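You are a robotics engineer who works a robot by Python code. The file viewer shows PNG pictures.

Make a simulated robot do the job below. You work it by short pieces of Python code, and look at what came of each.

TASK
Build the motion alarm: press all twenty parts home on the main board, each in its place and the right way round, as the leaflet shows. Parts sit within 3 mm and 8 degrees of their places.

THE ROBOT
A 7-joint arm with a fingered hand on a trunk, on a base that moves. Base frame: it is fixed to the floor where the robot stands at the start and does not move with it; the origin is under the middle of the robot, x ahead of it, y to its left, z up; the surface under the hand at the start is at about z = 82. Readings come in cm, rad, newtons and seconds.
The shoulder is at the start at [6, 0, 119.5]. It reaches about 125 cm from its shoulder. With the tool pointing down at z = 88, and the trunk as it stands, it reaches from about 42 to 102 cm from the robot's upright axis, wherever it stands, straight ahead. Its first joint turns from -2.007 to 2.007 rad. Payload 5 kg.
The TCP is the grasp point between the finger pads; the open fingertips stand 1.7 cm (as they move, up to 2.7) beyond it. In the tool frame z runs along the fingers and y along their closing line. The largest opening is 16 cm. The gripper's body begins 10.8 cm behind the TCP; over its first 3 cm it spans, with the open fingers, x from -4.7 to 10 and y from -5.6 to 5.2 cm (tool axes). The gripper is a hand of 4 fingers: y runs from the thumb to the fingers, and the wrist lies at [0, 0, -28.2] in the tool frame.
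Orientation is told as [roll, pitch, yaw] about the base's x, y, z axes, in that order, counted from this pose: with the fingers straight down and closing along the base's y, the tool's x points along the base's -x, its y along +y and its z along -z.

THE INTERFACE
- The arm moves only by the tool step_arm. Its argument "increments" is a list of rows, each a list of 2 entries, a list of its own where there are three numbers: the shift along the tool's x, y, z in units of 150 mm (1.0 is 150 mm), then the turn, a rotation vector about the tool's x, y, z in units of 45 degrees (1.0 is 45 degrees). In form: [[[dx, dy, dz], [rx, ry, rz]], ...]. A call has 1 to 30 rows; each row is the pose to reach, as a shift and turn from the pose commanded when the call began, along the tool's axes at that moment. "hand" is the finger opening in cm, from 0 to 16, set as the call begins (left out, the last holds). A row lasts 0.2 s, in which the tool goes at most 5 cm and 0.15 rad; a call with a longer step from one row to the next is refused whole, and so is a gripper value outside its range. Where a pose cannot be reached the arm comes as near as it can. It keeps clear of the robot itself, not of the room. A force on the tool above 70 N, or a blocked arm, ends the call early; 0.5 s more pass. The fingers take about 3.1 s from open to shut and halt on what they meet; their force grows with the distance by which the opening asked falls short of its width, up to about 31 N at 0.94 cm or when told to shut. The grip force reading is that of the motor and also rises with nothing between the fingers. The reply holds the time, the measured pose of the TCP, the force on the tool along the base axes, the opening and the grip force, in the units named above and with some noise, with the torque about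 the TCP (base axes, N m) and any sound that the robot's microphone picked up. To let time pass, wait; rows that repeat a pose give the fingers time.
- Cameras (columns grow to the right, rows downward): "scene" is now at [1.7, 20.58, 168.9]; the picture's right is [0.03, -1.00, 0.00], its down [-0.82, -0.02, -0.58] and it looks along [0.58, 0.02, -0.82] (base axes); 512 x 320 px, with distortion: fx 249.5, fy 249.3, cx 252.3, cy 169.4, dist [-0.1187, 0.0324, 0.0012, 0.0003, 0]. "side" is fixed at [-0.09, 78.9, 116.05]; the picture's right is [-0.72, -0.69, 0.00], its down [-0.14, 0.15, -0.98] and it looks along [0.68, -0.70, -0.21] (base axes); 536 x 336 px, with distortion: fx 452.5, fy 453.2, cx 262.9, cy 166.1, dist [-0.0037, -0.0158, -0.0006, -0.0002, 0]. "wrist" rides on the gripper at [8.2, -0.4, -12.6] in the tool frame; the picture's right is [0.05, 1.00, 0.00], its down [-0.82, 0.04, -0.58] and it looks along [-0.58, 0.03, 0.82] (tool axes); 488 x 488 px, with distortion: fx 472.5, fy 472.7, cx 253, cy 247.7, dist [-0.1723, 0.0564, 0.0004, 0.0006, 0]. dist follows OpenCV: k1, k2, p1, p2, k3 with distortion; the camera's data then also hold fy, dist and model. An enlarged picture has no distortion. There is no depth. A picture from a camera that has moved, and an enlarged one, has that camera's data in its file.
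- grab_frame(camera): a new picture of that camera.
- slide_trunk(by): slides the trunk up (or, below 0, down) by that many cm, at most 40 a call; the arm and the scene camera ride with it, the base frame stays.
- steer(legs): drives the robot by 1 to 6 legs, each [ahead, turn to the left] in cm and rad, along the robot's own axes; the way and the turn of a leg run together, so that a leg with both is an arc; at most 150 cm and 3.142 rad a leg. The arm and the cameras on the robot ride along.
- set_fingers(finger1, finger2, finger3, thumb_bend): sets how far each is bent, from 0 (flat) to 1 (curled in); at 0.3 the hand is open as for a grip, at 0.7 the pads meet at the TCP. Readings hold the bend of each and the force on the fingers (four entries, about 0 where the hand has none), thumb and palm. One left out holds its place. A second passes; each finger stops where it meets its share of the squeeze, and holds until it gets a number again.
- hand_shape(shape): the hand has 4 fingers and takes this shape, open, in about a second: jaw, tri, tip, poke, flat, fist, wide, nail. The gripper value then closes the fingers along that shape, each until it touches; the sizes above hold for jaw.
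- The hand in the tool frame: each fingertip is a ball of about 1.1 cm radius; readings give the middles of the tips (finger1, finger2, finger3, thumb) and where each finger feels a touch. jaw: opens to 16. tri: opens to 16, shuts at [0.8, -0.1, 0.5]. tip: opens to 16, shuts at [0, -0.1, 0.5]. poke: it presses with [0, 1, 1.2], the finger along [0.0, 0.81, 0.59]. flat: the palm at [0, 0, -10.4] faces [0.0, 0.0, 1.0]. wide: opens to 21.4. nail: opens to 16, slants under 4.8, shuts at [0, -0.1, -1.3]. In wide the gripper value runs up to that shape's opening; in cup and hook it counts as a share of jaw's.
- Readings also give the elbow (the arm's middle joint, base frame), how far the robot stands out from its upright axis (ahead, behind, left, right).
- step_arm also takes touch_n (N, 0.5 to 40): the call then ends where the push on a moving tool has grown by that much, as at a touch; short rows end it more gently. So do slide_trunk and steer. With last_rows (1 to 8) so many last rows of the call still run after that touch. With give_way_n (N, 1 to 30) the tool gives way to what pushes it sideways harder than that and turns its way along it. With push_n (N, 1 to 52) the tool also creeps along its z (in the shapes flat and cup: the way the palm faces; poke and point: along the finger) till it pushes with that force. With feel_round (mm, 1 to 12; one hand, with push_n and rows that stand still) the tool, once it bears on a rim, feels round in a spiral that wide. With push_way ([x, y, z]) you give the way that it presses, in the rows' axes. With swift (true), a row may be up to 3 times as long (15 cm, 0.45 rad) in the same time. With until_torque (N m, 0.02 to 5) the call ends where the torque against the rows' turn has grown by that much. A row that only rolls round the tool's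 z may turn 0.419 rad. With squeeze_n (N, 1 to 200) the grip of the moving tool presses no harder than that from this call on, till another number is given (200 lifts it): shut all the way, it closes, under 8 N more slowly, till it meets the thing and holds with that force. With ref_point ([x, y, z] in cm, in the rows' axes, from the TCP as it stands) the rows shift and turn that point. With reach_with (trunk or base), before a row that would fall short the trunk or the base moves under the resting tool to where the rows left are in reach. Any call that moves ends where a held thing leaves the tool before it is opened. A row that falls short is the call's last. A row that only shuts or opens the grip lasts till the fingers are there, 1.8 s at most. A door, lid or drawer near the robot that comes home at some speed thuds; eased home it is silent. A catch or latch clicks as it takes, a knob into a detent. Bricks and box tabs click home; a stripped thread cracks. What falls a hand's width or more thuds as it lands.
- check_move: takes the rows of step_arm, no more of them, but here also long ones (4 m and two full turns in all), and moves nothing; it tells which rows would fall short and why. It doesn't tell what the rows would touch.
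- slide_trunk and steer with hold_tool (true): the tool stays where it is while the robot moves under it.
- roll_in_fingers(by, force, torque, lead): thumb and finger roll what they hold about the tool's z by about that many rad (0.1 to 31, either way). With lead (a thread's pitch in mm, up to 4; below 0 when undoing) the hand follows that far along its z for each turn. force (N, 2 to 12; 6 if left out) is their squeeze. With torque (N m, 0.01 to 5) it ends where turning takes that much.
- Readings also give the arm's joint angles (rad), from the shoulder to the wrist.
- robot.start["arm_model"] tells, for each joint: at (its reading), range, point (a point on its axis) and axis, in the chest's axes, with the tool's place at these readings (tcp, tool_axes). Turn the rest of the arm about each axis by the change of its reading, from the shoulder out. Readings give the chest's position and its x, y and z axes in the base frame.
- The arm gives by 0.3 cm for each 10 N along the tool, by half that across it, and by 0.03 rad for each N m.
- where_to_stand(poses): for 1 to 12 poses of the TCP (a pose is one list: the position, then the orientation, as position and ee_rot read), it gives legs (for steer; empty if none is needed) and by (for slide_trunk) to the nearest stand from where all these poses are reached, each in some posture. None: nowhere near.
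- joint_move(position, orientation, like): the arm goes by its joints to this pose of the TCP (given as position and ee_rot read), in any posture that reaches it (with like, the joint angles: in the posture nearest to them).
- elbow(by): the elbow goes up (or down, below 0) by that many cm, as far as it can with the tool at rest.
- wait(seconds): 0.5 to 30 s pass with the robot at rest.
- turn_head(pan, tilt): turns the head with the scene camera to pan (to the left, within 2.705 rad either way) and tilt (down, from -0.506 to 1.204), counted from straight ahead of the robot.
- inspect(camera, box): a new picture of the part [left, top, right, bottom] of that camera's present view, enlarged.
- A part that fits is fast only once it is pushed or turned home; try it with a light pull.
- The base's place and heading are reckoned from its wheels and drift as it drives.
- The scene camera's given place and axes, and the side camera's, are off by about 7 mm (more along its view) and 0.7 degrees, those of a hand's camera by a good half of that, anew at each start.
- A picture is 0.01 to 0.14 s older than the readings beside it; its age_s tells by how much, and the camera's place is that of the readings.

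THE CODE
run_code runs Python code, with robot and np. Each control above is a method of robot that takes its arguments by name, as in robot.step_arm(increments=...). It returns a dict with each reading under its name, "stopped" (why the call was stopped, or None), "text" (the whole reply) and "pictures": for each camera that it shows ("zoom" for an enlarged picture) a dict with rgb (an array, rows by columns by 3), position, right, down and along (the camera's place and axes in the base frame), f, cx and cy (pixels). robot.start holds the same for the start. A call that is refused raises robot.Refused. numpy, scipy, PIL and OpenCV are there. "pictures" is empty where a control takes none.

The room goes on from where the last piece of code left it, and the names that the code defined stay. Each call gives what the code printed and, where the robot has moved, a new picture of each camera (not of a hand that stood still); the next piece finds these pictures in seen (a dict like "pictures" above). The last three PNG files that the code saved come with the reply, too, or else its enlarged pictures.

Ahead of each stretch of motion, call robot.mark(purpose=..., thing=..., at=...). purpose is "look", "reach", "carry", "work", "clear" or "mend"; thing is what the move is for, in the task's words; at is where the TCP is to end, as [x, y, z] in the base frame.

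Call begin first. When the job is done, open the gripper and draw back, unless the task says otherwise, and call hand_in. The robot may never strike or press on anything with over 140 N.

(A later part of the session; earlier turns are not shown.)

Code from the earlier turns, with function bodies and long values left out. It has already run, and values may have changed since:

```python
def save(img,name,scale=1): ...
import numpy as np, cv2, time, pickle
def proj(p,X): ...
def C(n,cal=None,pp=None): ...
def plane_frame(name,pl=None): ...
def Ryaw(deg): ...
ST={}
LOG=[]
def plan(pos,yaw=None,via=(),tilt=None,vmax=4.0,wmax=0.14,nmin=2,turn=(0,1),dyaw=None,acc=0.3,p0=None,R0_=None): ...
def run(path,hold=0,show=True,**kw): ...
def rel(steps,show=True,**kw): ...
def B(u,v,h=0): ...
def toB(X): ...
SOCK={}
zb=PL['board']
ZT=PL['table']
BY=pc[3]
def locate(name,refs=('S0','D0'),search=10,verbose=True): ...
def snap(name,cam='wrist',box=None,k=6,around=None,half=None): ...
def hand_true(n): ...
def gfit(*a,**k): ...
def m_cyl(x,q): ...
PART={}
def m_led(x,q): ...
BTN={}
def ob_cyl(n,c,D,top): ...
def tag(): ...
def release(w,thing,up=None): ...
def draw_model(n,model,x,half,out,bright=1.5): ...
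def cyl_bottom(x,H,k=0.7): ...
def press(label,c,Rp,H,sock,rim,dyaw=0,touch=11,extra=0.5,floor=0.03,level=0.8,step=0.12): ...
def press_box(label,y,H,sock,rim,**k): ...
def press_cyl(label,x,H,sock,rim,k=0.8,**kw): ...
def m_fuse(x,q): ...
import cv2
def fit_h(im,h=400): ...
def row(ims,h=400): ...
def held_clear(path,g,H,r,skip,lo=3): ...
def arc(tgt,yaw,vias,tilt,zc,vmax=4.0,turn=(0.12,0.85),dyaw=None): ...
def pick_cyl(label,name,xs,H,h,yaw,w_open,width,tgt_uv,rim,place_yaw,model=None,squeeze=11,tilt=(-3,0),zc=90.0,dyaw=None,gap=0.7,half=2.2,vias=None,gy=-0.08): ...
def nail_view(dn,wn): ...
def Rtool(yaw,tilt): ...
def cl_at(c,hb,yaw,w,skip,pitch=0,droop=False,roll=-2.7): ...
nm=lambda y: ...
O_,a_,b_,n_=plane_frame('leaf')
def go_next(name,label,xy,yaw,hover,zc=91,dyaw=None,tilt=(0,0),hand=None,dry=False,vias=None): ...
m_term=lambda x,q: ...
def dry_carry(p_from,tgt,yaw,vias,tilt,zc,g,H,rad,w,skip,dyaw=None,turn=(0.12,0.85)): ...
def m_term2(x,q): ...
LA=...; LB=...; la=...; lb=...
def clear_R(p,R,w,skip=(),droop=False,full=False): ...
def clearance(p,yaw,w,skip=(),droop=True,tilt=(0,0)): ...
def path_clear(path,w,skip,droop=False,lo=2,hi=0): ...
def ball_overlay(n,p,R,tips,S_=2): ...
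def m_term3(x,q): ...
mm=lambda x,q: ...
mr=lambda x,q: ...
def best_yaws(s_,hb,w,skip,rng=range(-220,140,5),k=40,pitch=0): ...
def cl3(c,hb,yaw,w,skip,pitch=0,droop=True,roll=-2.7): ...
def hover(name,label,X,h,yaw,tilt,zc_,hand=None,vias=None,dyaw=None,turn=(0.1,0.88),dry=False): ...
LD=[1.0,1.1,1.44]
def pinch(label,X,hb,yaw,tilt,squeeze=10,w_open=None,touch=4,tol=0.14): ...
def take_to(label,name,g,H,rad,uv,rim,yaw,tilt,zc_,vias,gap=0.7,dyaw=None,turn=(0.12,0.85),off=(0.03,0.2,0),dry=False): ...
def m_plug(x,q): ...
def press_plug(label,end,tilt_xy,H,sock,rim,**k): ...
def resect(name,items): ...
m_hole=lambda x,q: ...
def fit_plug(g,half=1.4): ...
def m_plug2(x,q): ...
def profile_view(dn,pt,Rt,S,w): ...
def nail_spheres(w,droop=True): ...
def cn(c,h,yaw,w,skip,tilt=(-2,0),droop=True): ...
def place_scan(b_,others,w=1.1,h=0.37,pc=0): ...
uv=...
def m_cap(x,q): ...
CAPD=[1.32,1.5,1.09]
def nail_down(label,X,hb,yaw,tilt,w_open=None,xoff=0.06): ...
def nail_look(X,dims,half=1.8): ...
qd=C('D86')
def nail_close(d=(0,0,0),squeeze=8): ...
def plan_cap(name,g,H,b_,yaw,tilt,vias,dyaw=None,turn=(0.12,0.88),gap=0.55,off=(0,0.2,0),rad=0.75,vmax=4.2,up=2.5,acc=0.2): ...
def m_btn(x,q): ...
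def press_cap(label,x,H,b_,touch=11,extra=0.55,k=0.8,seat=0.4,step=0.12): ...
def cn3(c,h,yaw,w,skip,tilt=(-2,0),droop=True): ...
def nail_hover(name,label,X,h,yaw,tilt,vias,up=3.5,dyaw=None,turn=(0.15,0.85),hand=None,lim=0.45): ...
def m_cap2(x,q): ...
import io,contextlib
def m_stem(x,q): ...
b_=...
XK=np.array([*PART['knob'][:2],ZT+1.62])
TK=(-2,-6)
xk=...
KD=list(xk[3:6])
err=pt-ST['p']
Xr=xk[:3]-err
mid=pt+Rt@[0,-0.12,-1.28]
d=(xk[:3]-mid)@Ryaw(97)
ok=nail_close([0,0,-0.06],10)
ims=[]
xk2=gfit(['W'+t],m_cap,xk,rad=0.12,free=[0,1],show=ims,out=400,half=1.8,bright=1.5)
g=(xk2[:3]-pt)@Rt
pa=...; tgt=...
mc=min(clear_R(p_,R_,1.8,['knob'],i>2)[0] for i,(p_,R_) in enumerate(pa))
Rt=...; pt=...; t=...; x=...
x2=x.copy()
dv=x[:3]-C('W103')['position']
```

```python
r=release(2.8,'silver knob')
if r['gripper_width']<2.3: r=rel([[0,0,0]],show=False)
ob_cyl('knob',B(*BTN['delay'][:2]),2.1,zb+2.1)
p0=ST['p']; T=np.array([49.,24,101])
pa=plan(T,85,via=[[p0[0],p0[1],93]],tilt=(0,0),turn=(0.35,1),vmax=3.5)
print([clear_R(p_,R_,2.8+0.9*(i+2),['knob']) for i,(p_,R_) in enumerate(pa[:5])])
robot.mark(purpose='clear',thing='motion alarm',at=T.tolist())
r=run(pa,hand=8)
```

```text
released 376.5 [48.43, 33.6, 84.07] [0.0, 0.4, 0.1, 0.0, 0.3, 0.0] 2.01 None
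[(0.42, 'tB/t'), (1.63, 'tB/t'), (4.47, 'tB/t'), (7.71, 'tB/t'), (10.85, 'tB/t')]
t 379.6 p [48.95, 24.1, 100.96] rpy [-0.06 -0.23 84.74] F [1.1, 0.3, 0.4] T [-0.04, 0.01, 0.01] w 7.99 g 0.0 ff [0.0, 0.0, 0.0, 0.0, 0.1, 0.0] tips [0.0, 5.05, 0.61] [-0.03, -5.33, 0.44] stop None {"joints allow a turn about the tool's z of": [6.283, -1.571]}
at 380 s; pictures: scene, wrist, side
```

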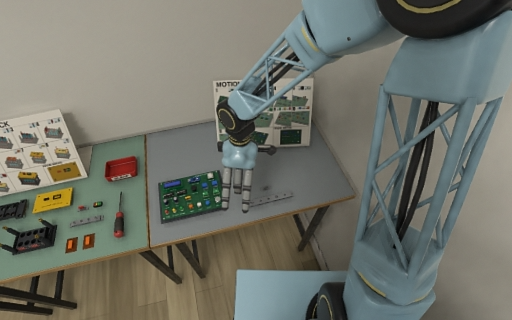

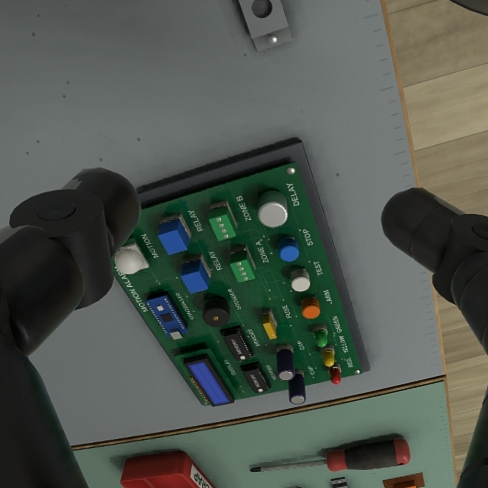

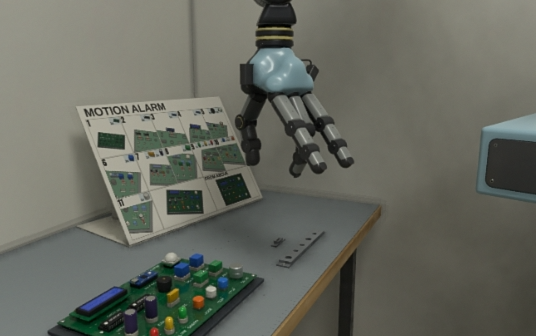

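```python
print([(L_['clock'],L_['heard']) for L_ in LOG if L_.get('heard')], sum('snap' in str(L_.get('heard')) for L_ in LOG))
snap('Wf',box=[100,130,380,420]); locate('Wf'); snap('Sf','scene',box=[150,160,235,230]); snap('Df','side',box=[40,235,275,336]); snap('Lf','side',box=[150,175,220,225])
def board_top(n,h=1.0,S_=36):
    us=np.arange(-13.5,13.5,1/S_); vs=np.arange(10.5,-9.5,-1/S_); U,V=np.meshgrid(us,vs); o=B(0,0,h); P_=o+U[...,None]*(B(1,0)-B(0,0))+V[...,None]*(B(0,1)-B(0,0))
    qd=C(n); uv=proj(qd,P_).astype(np.float32); return np.clip(cv2.remap(qd['rgb'],uv[...,0],uv[...,1],cv2.INTER_CUBIC)*1.5,0,255).astype(np.uint8)
save(row([board_top('Wf'),board_top('Sf')],700),'a.png'); save(np.clip(C('Df')['rgb']*1.4,0,255).astype(np.uint8),'b.png')
qd=C('Lf'); la=np.arange(-10,8,1/45); lb=np.arange(5,15,1/45); LA,LB=np.meshgrid(la,lb); uv=proj(qd,O_+LA[...,None]*a_+LB[...,None]*b_).astype(np.float32)
L1=np.clip(cv2.remap(qd['rgb'],uv[...,0],uv[...,1],cv2.INTER_CUBIC)*1.6,0,255).astype(np.uint8)
snap('Lg','side',box=[205,165,260,210]); qd=C('Lg'); la=np.arange(7,22,1/45); LA,LB=np.meshgrid(la,lb); uv=proj(qd,O_+LA[...,None]*a_+LB[...,None]*b_).astype(np.float32)
save(row([L1,np.clip(cv2.remap(qd['rgb'],uv[...,0],uv[...,1],cv2.INTER_CUBIC)*1.6,0,255).astype(np.uint8)],550),'c.png')
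```

```text
[(21.5, 'snap'), (75.8, 'snap'), (105.1, 'snap'), (129.6, 'snap'), (143.8, 'snap'), (157.6, 'snap'), (173.1, 'snap'), (187.8, 'snap'), (203.4, 'snap'), (216.3, 'snap'), (231.2, 'snap'), (243.9, 'snap'), (266.4, 'snap'), (278.7, 'snap'), (293.2, 'snap'), (307.4, 'snap'), (329.8, 'snap'), (346.9, 'snap'), (363.3, 'snap'), (375.6, 'snap')] 20
located Wf 1495 rms 0.0067 span [22.9 16.1] [ 0.1217  0.0053  0.0312  0.0005 -0.0002 -0.0004]
Traceback (most recent call last):
  File "code200", line 7, in <module>
    qd=C('Lf'); la=np.arange(-10,8,1/45); lb=np.arange(5,15,1/45); LA,LB=np.meshgrid(la,lb); uv=proj(qd,O_+LA[...,None]*a_+LB[...,None]*b_).astype(np.float32)
                                                                                                                           ~~~~~~~~~~~~^~~
numpy._core._exceptions._UFuncNoLoopError: ufunc 'multiply' did not contain a loop with signature matching types (dtype('float64'), dtype('<U5')) -> None
at 380 s; pictures: a.png, b.png
```

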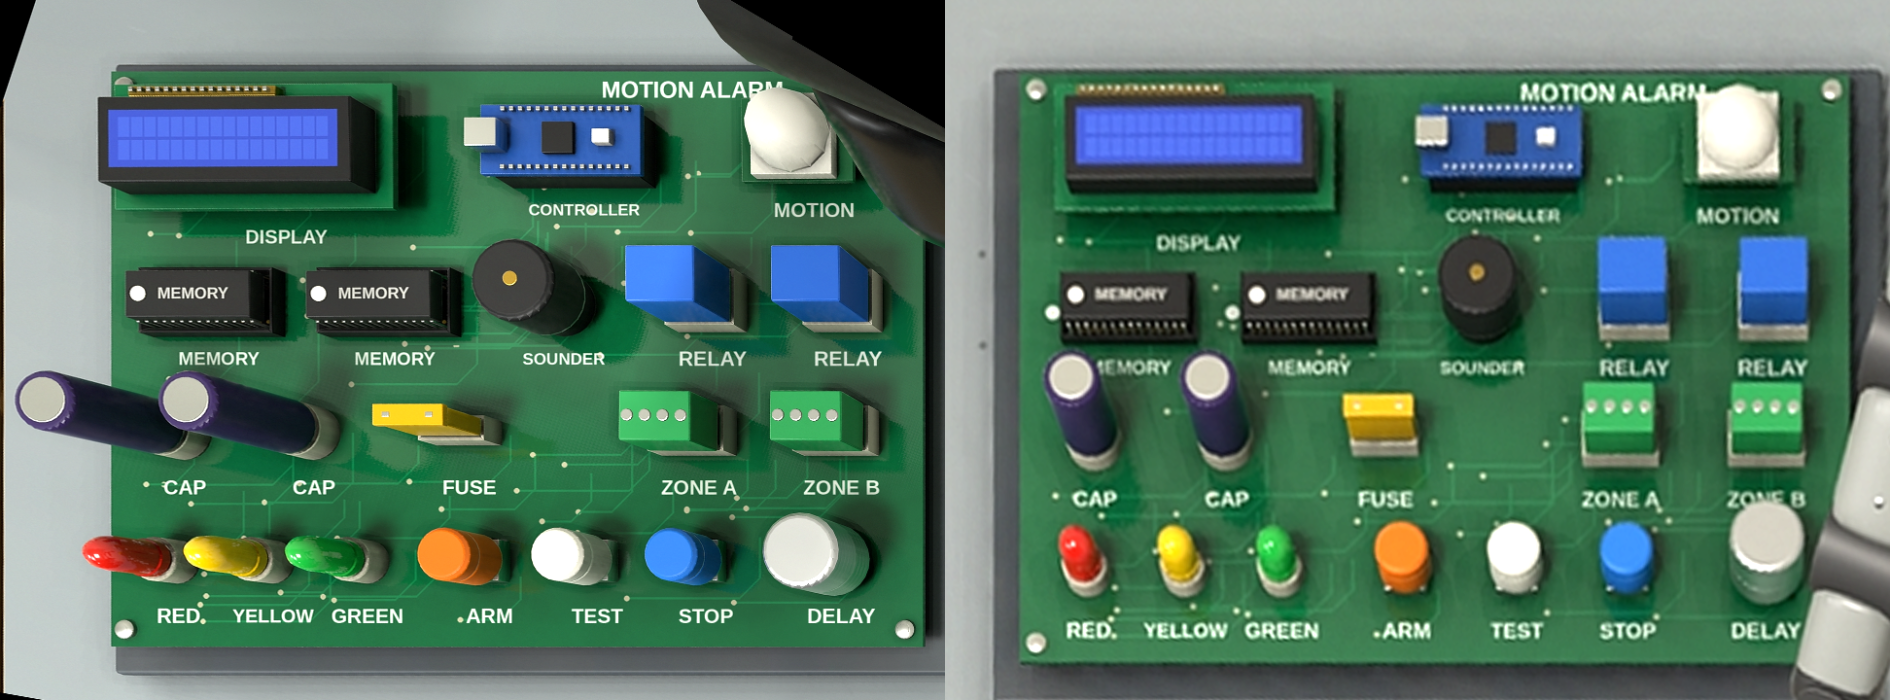

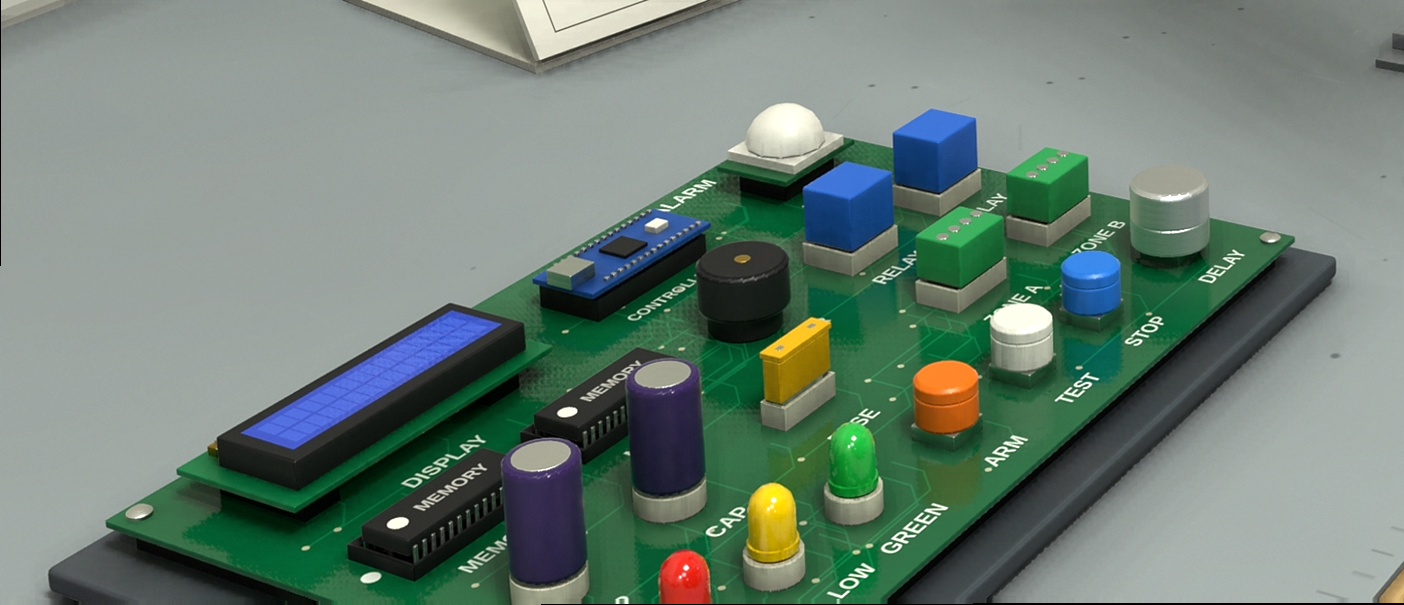

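```python
O2,a2,b2,n2=plane_frame('leaf'); snap('Lg','scene',box=[225,122,315,150]); ims=[]
snap('Lh','side',box=[150,165,265,230])
for nme in ('Lg','Lh'):
    qd=C(nme); la=np.arange(-10,22,1/50); lb=np.arange(5,15,1/50); LA,LB=np.meshgrid(la,lb); uv=proj(qd,O2+LA[...,None]*a2+LB[...,None]*b2).astype(np.float32)
    ims.append(np.clip(cv2.remap(qd['rgb'],uv[...,0],uv[...,1],cv2.INTER_CUBIC)*1.7,0,255).astype(np.uint8))
save(np.concatenate(ims,0),'c.png')
def chk(n,model,x0,uv):
    with contextlib.redirect_stdout(io.StringIO()): xx=gfit(['Wf','Df'],model,x0,axes=(0,1,2),rad=0.1,free=[0,1,2,6,7] if len(x0)>6 else None)
    print(n,'off',(toB(xx[:3])[:2]-uv[:2]).round(2),'top',toB(xx[:3])[2].round(2),'tilt',np.round(xx[6:8] if len(x0)>6 else xx[4:6],1))
for b2_ in ('arm','test','stop'): chk(b2_,m_cap2,[*B(*BTN[b2_][:2],1.49),*CAPD,0,0],BTN[b2_])
chk('knob',m_cap,[*B(*BTN['delay'][:2],2.1),*KD,0,0],BTN['delay'])
for s2 in ('ledY','ledG','ledR'): chk(s2,m_led,[*B(*SOCK[s2][:2],2.05),*LD,0,0],SOCK[s2])
for s2 in ('capL','capR'): chk(s2,m_cyl,[*B(*SOCK[s2][:2],3.15),*PART['cap1'][3:],0,0],SOCK[s2])
for s2 in ('zA','zB'): chk(s2,m_term3,[*B(*SOCK[s2][:2],1.75),BY,0,0],SOCK[s2])
```

```text
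arm off [-0.01 -0.03] top 1.53 tilt [ 0.6 -2.1]
test off [0.01 0.01] top 1.52 tilt [0.  0.7]
stop off [-0.    0.01] top 1.53 tilt [-0.2  0.6]
knob off [ 0.01 -0.  ] top 2.12 tilt [ 0.2 -0. ]
ledY off [-0.01 -0.  ] top 2.04 tilt [0.5 1.6]
ledG off [-0.01  0.  ] top 2.04 tilt [1.1 2.2]
ledR off [0.07 0.05] top 2.04 tilt [4.6 5.1]
capL off [-0.   -0.01] top 3.13 tilt [-0.1 -0.6]
capR off [-0.02 -0.02] top 3.13 tilt [-0.1 -0.6]
zA off [-0.02 -0.01] top 1.77 tilt [ 0.5 -0.1]
zB off [-0.01 -0.01] top 1.77 tilt [ 0.4 -0.1]
at 380 s; pictures: c.png
```

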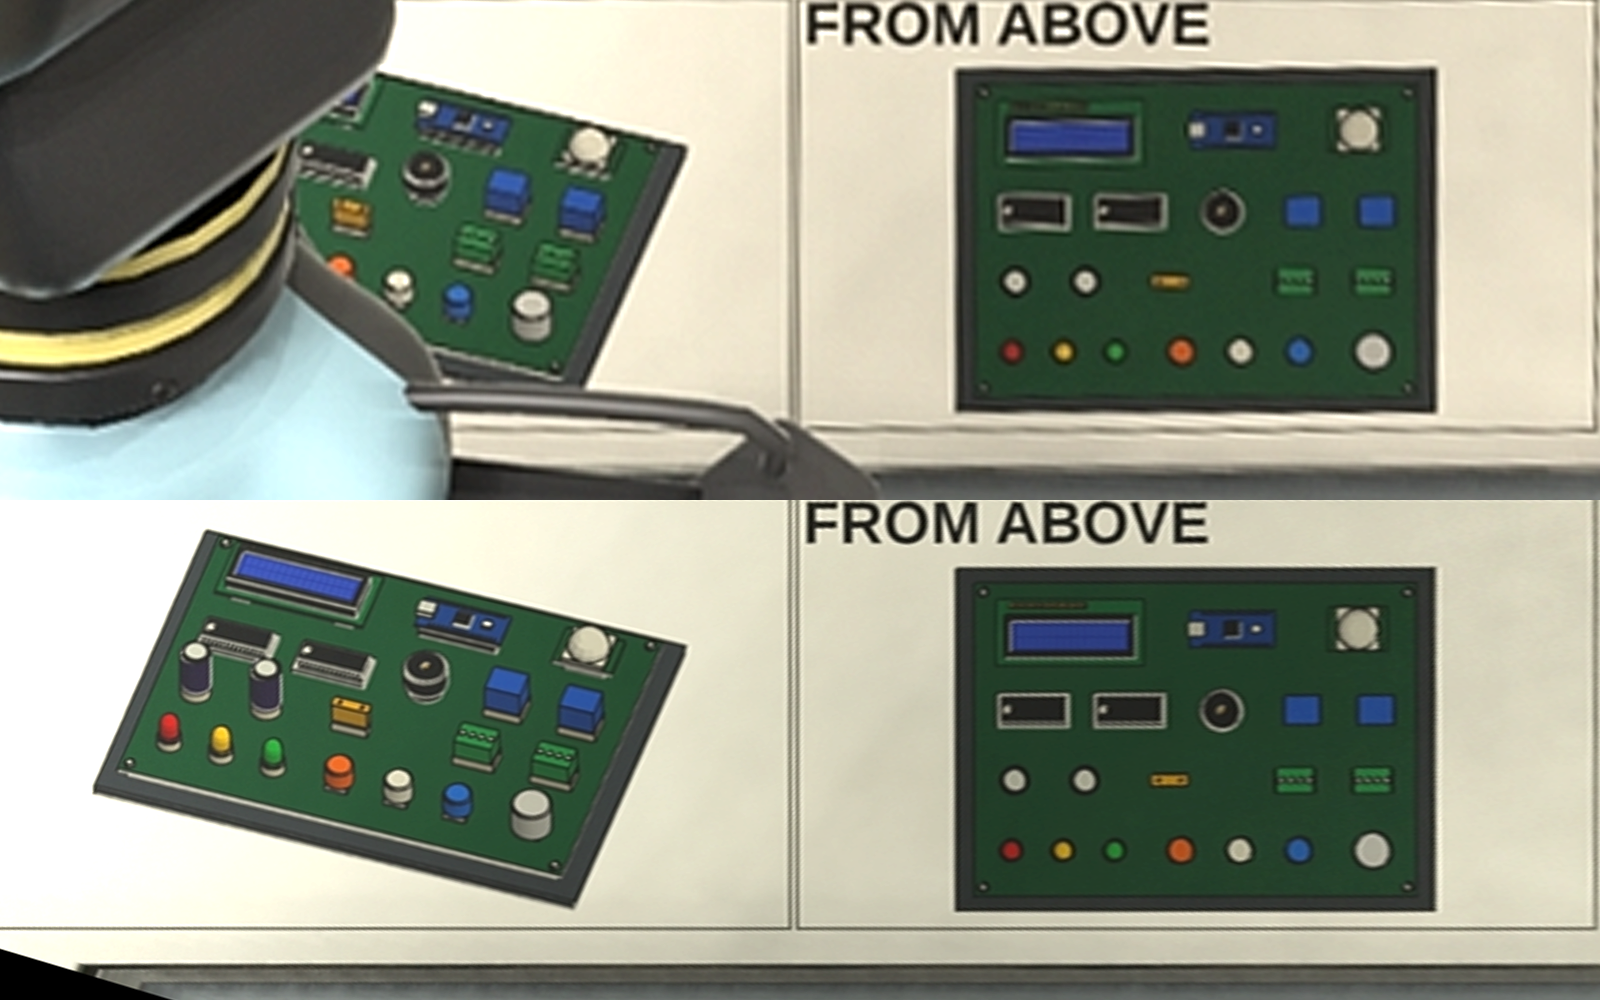

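```python
ims=[]
for s2 in ('ledR','ledY'):
    x0=[*B(*SOCK[s2][:2],2.04),*LD,0,0]
    for nme in ('Wf','Sf','Df'): ims.append(np.clip(draw_model(nme,m_led,x0,1.6,320)*1.4,0,255).astype(np.uint8))
    xx=gfit(['Wf','Sf'],m_led,x0,axes=(0,1,2),rad=0.06,free=[0,1,2,6,7]); print(s2,(toB(xx[:3])[:2]-SOCK[s2][:2]).round(2),toB(xx[:3])[2].round(2))
save(np.concatenate([row(ims[:3],380),row(ims[3:],380)],0),'a.png')
```

```text
fit [42.688 52.225 85.695  1.     1.1    1.44   6.203 -1.887] inliers [0.74, 0.9]
ledR [ 0.03 -0.05] 2.01
fit [43.509 49.593 85.73   1.     1.1    1.44  -0.583 -2.532] inliers [0.87, 0.74]
ledY [-0.03 -0.04] 2.04
at 380 s; pictures: a.png
```

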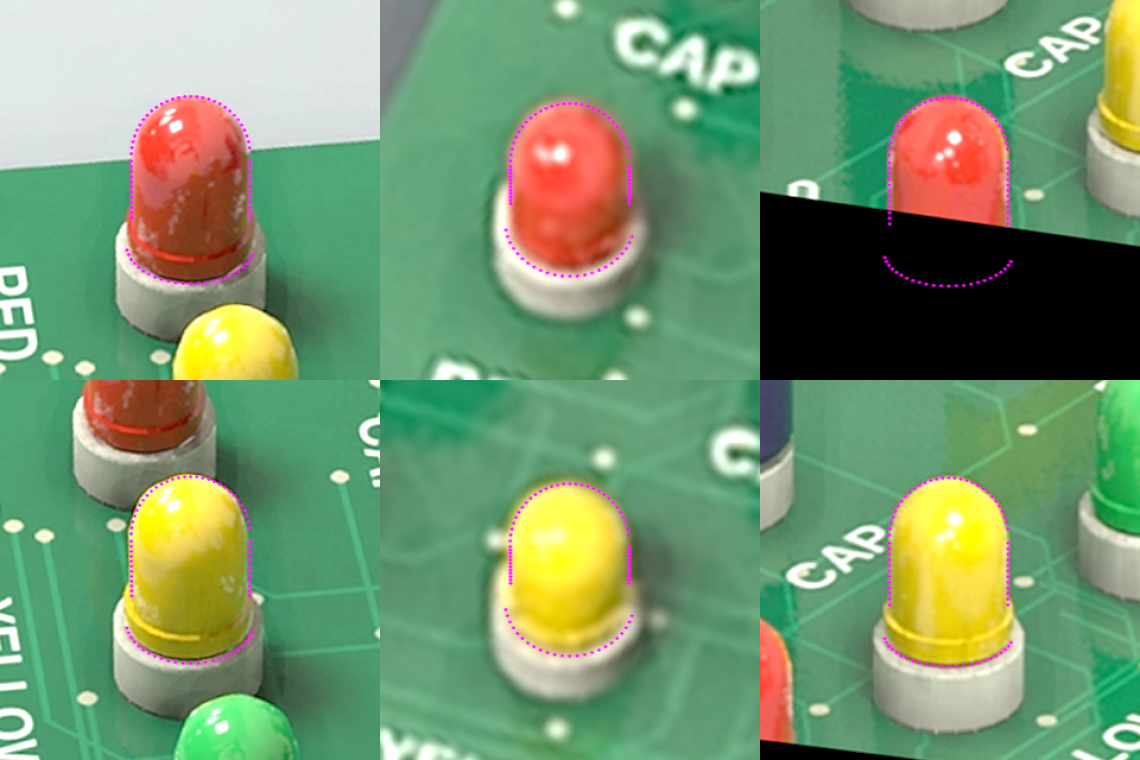

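Request:
hand_in()

```text
Handed in.
```

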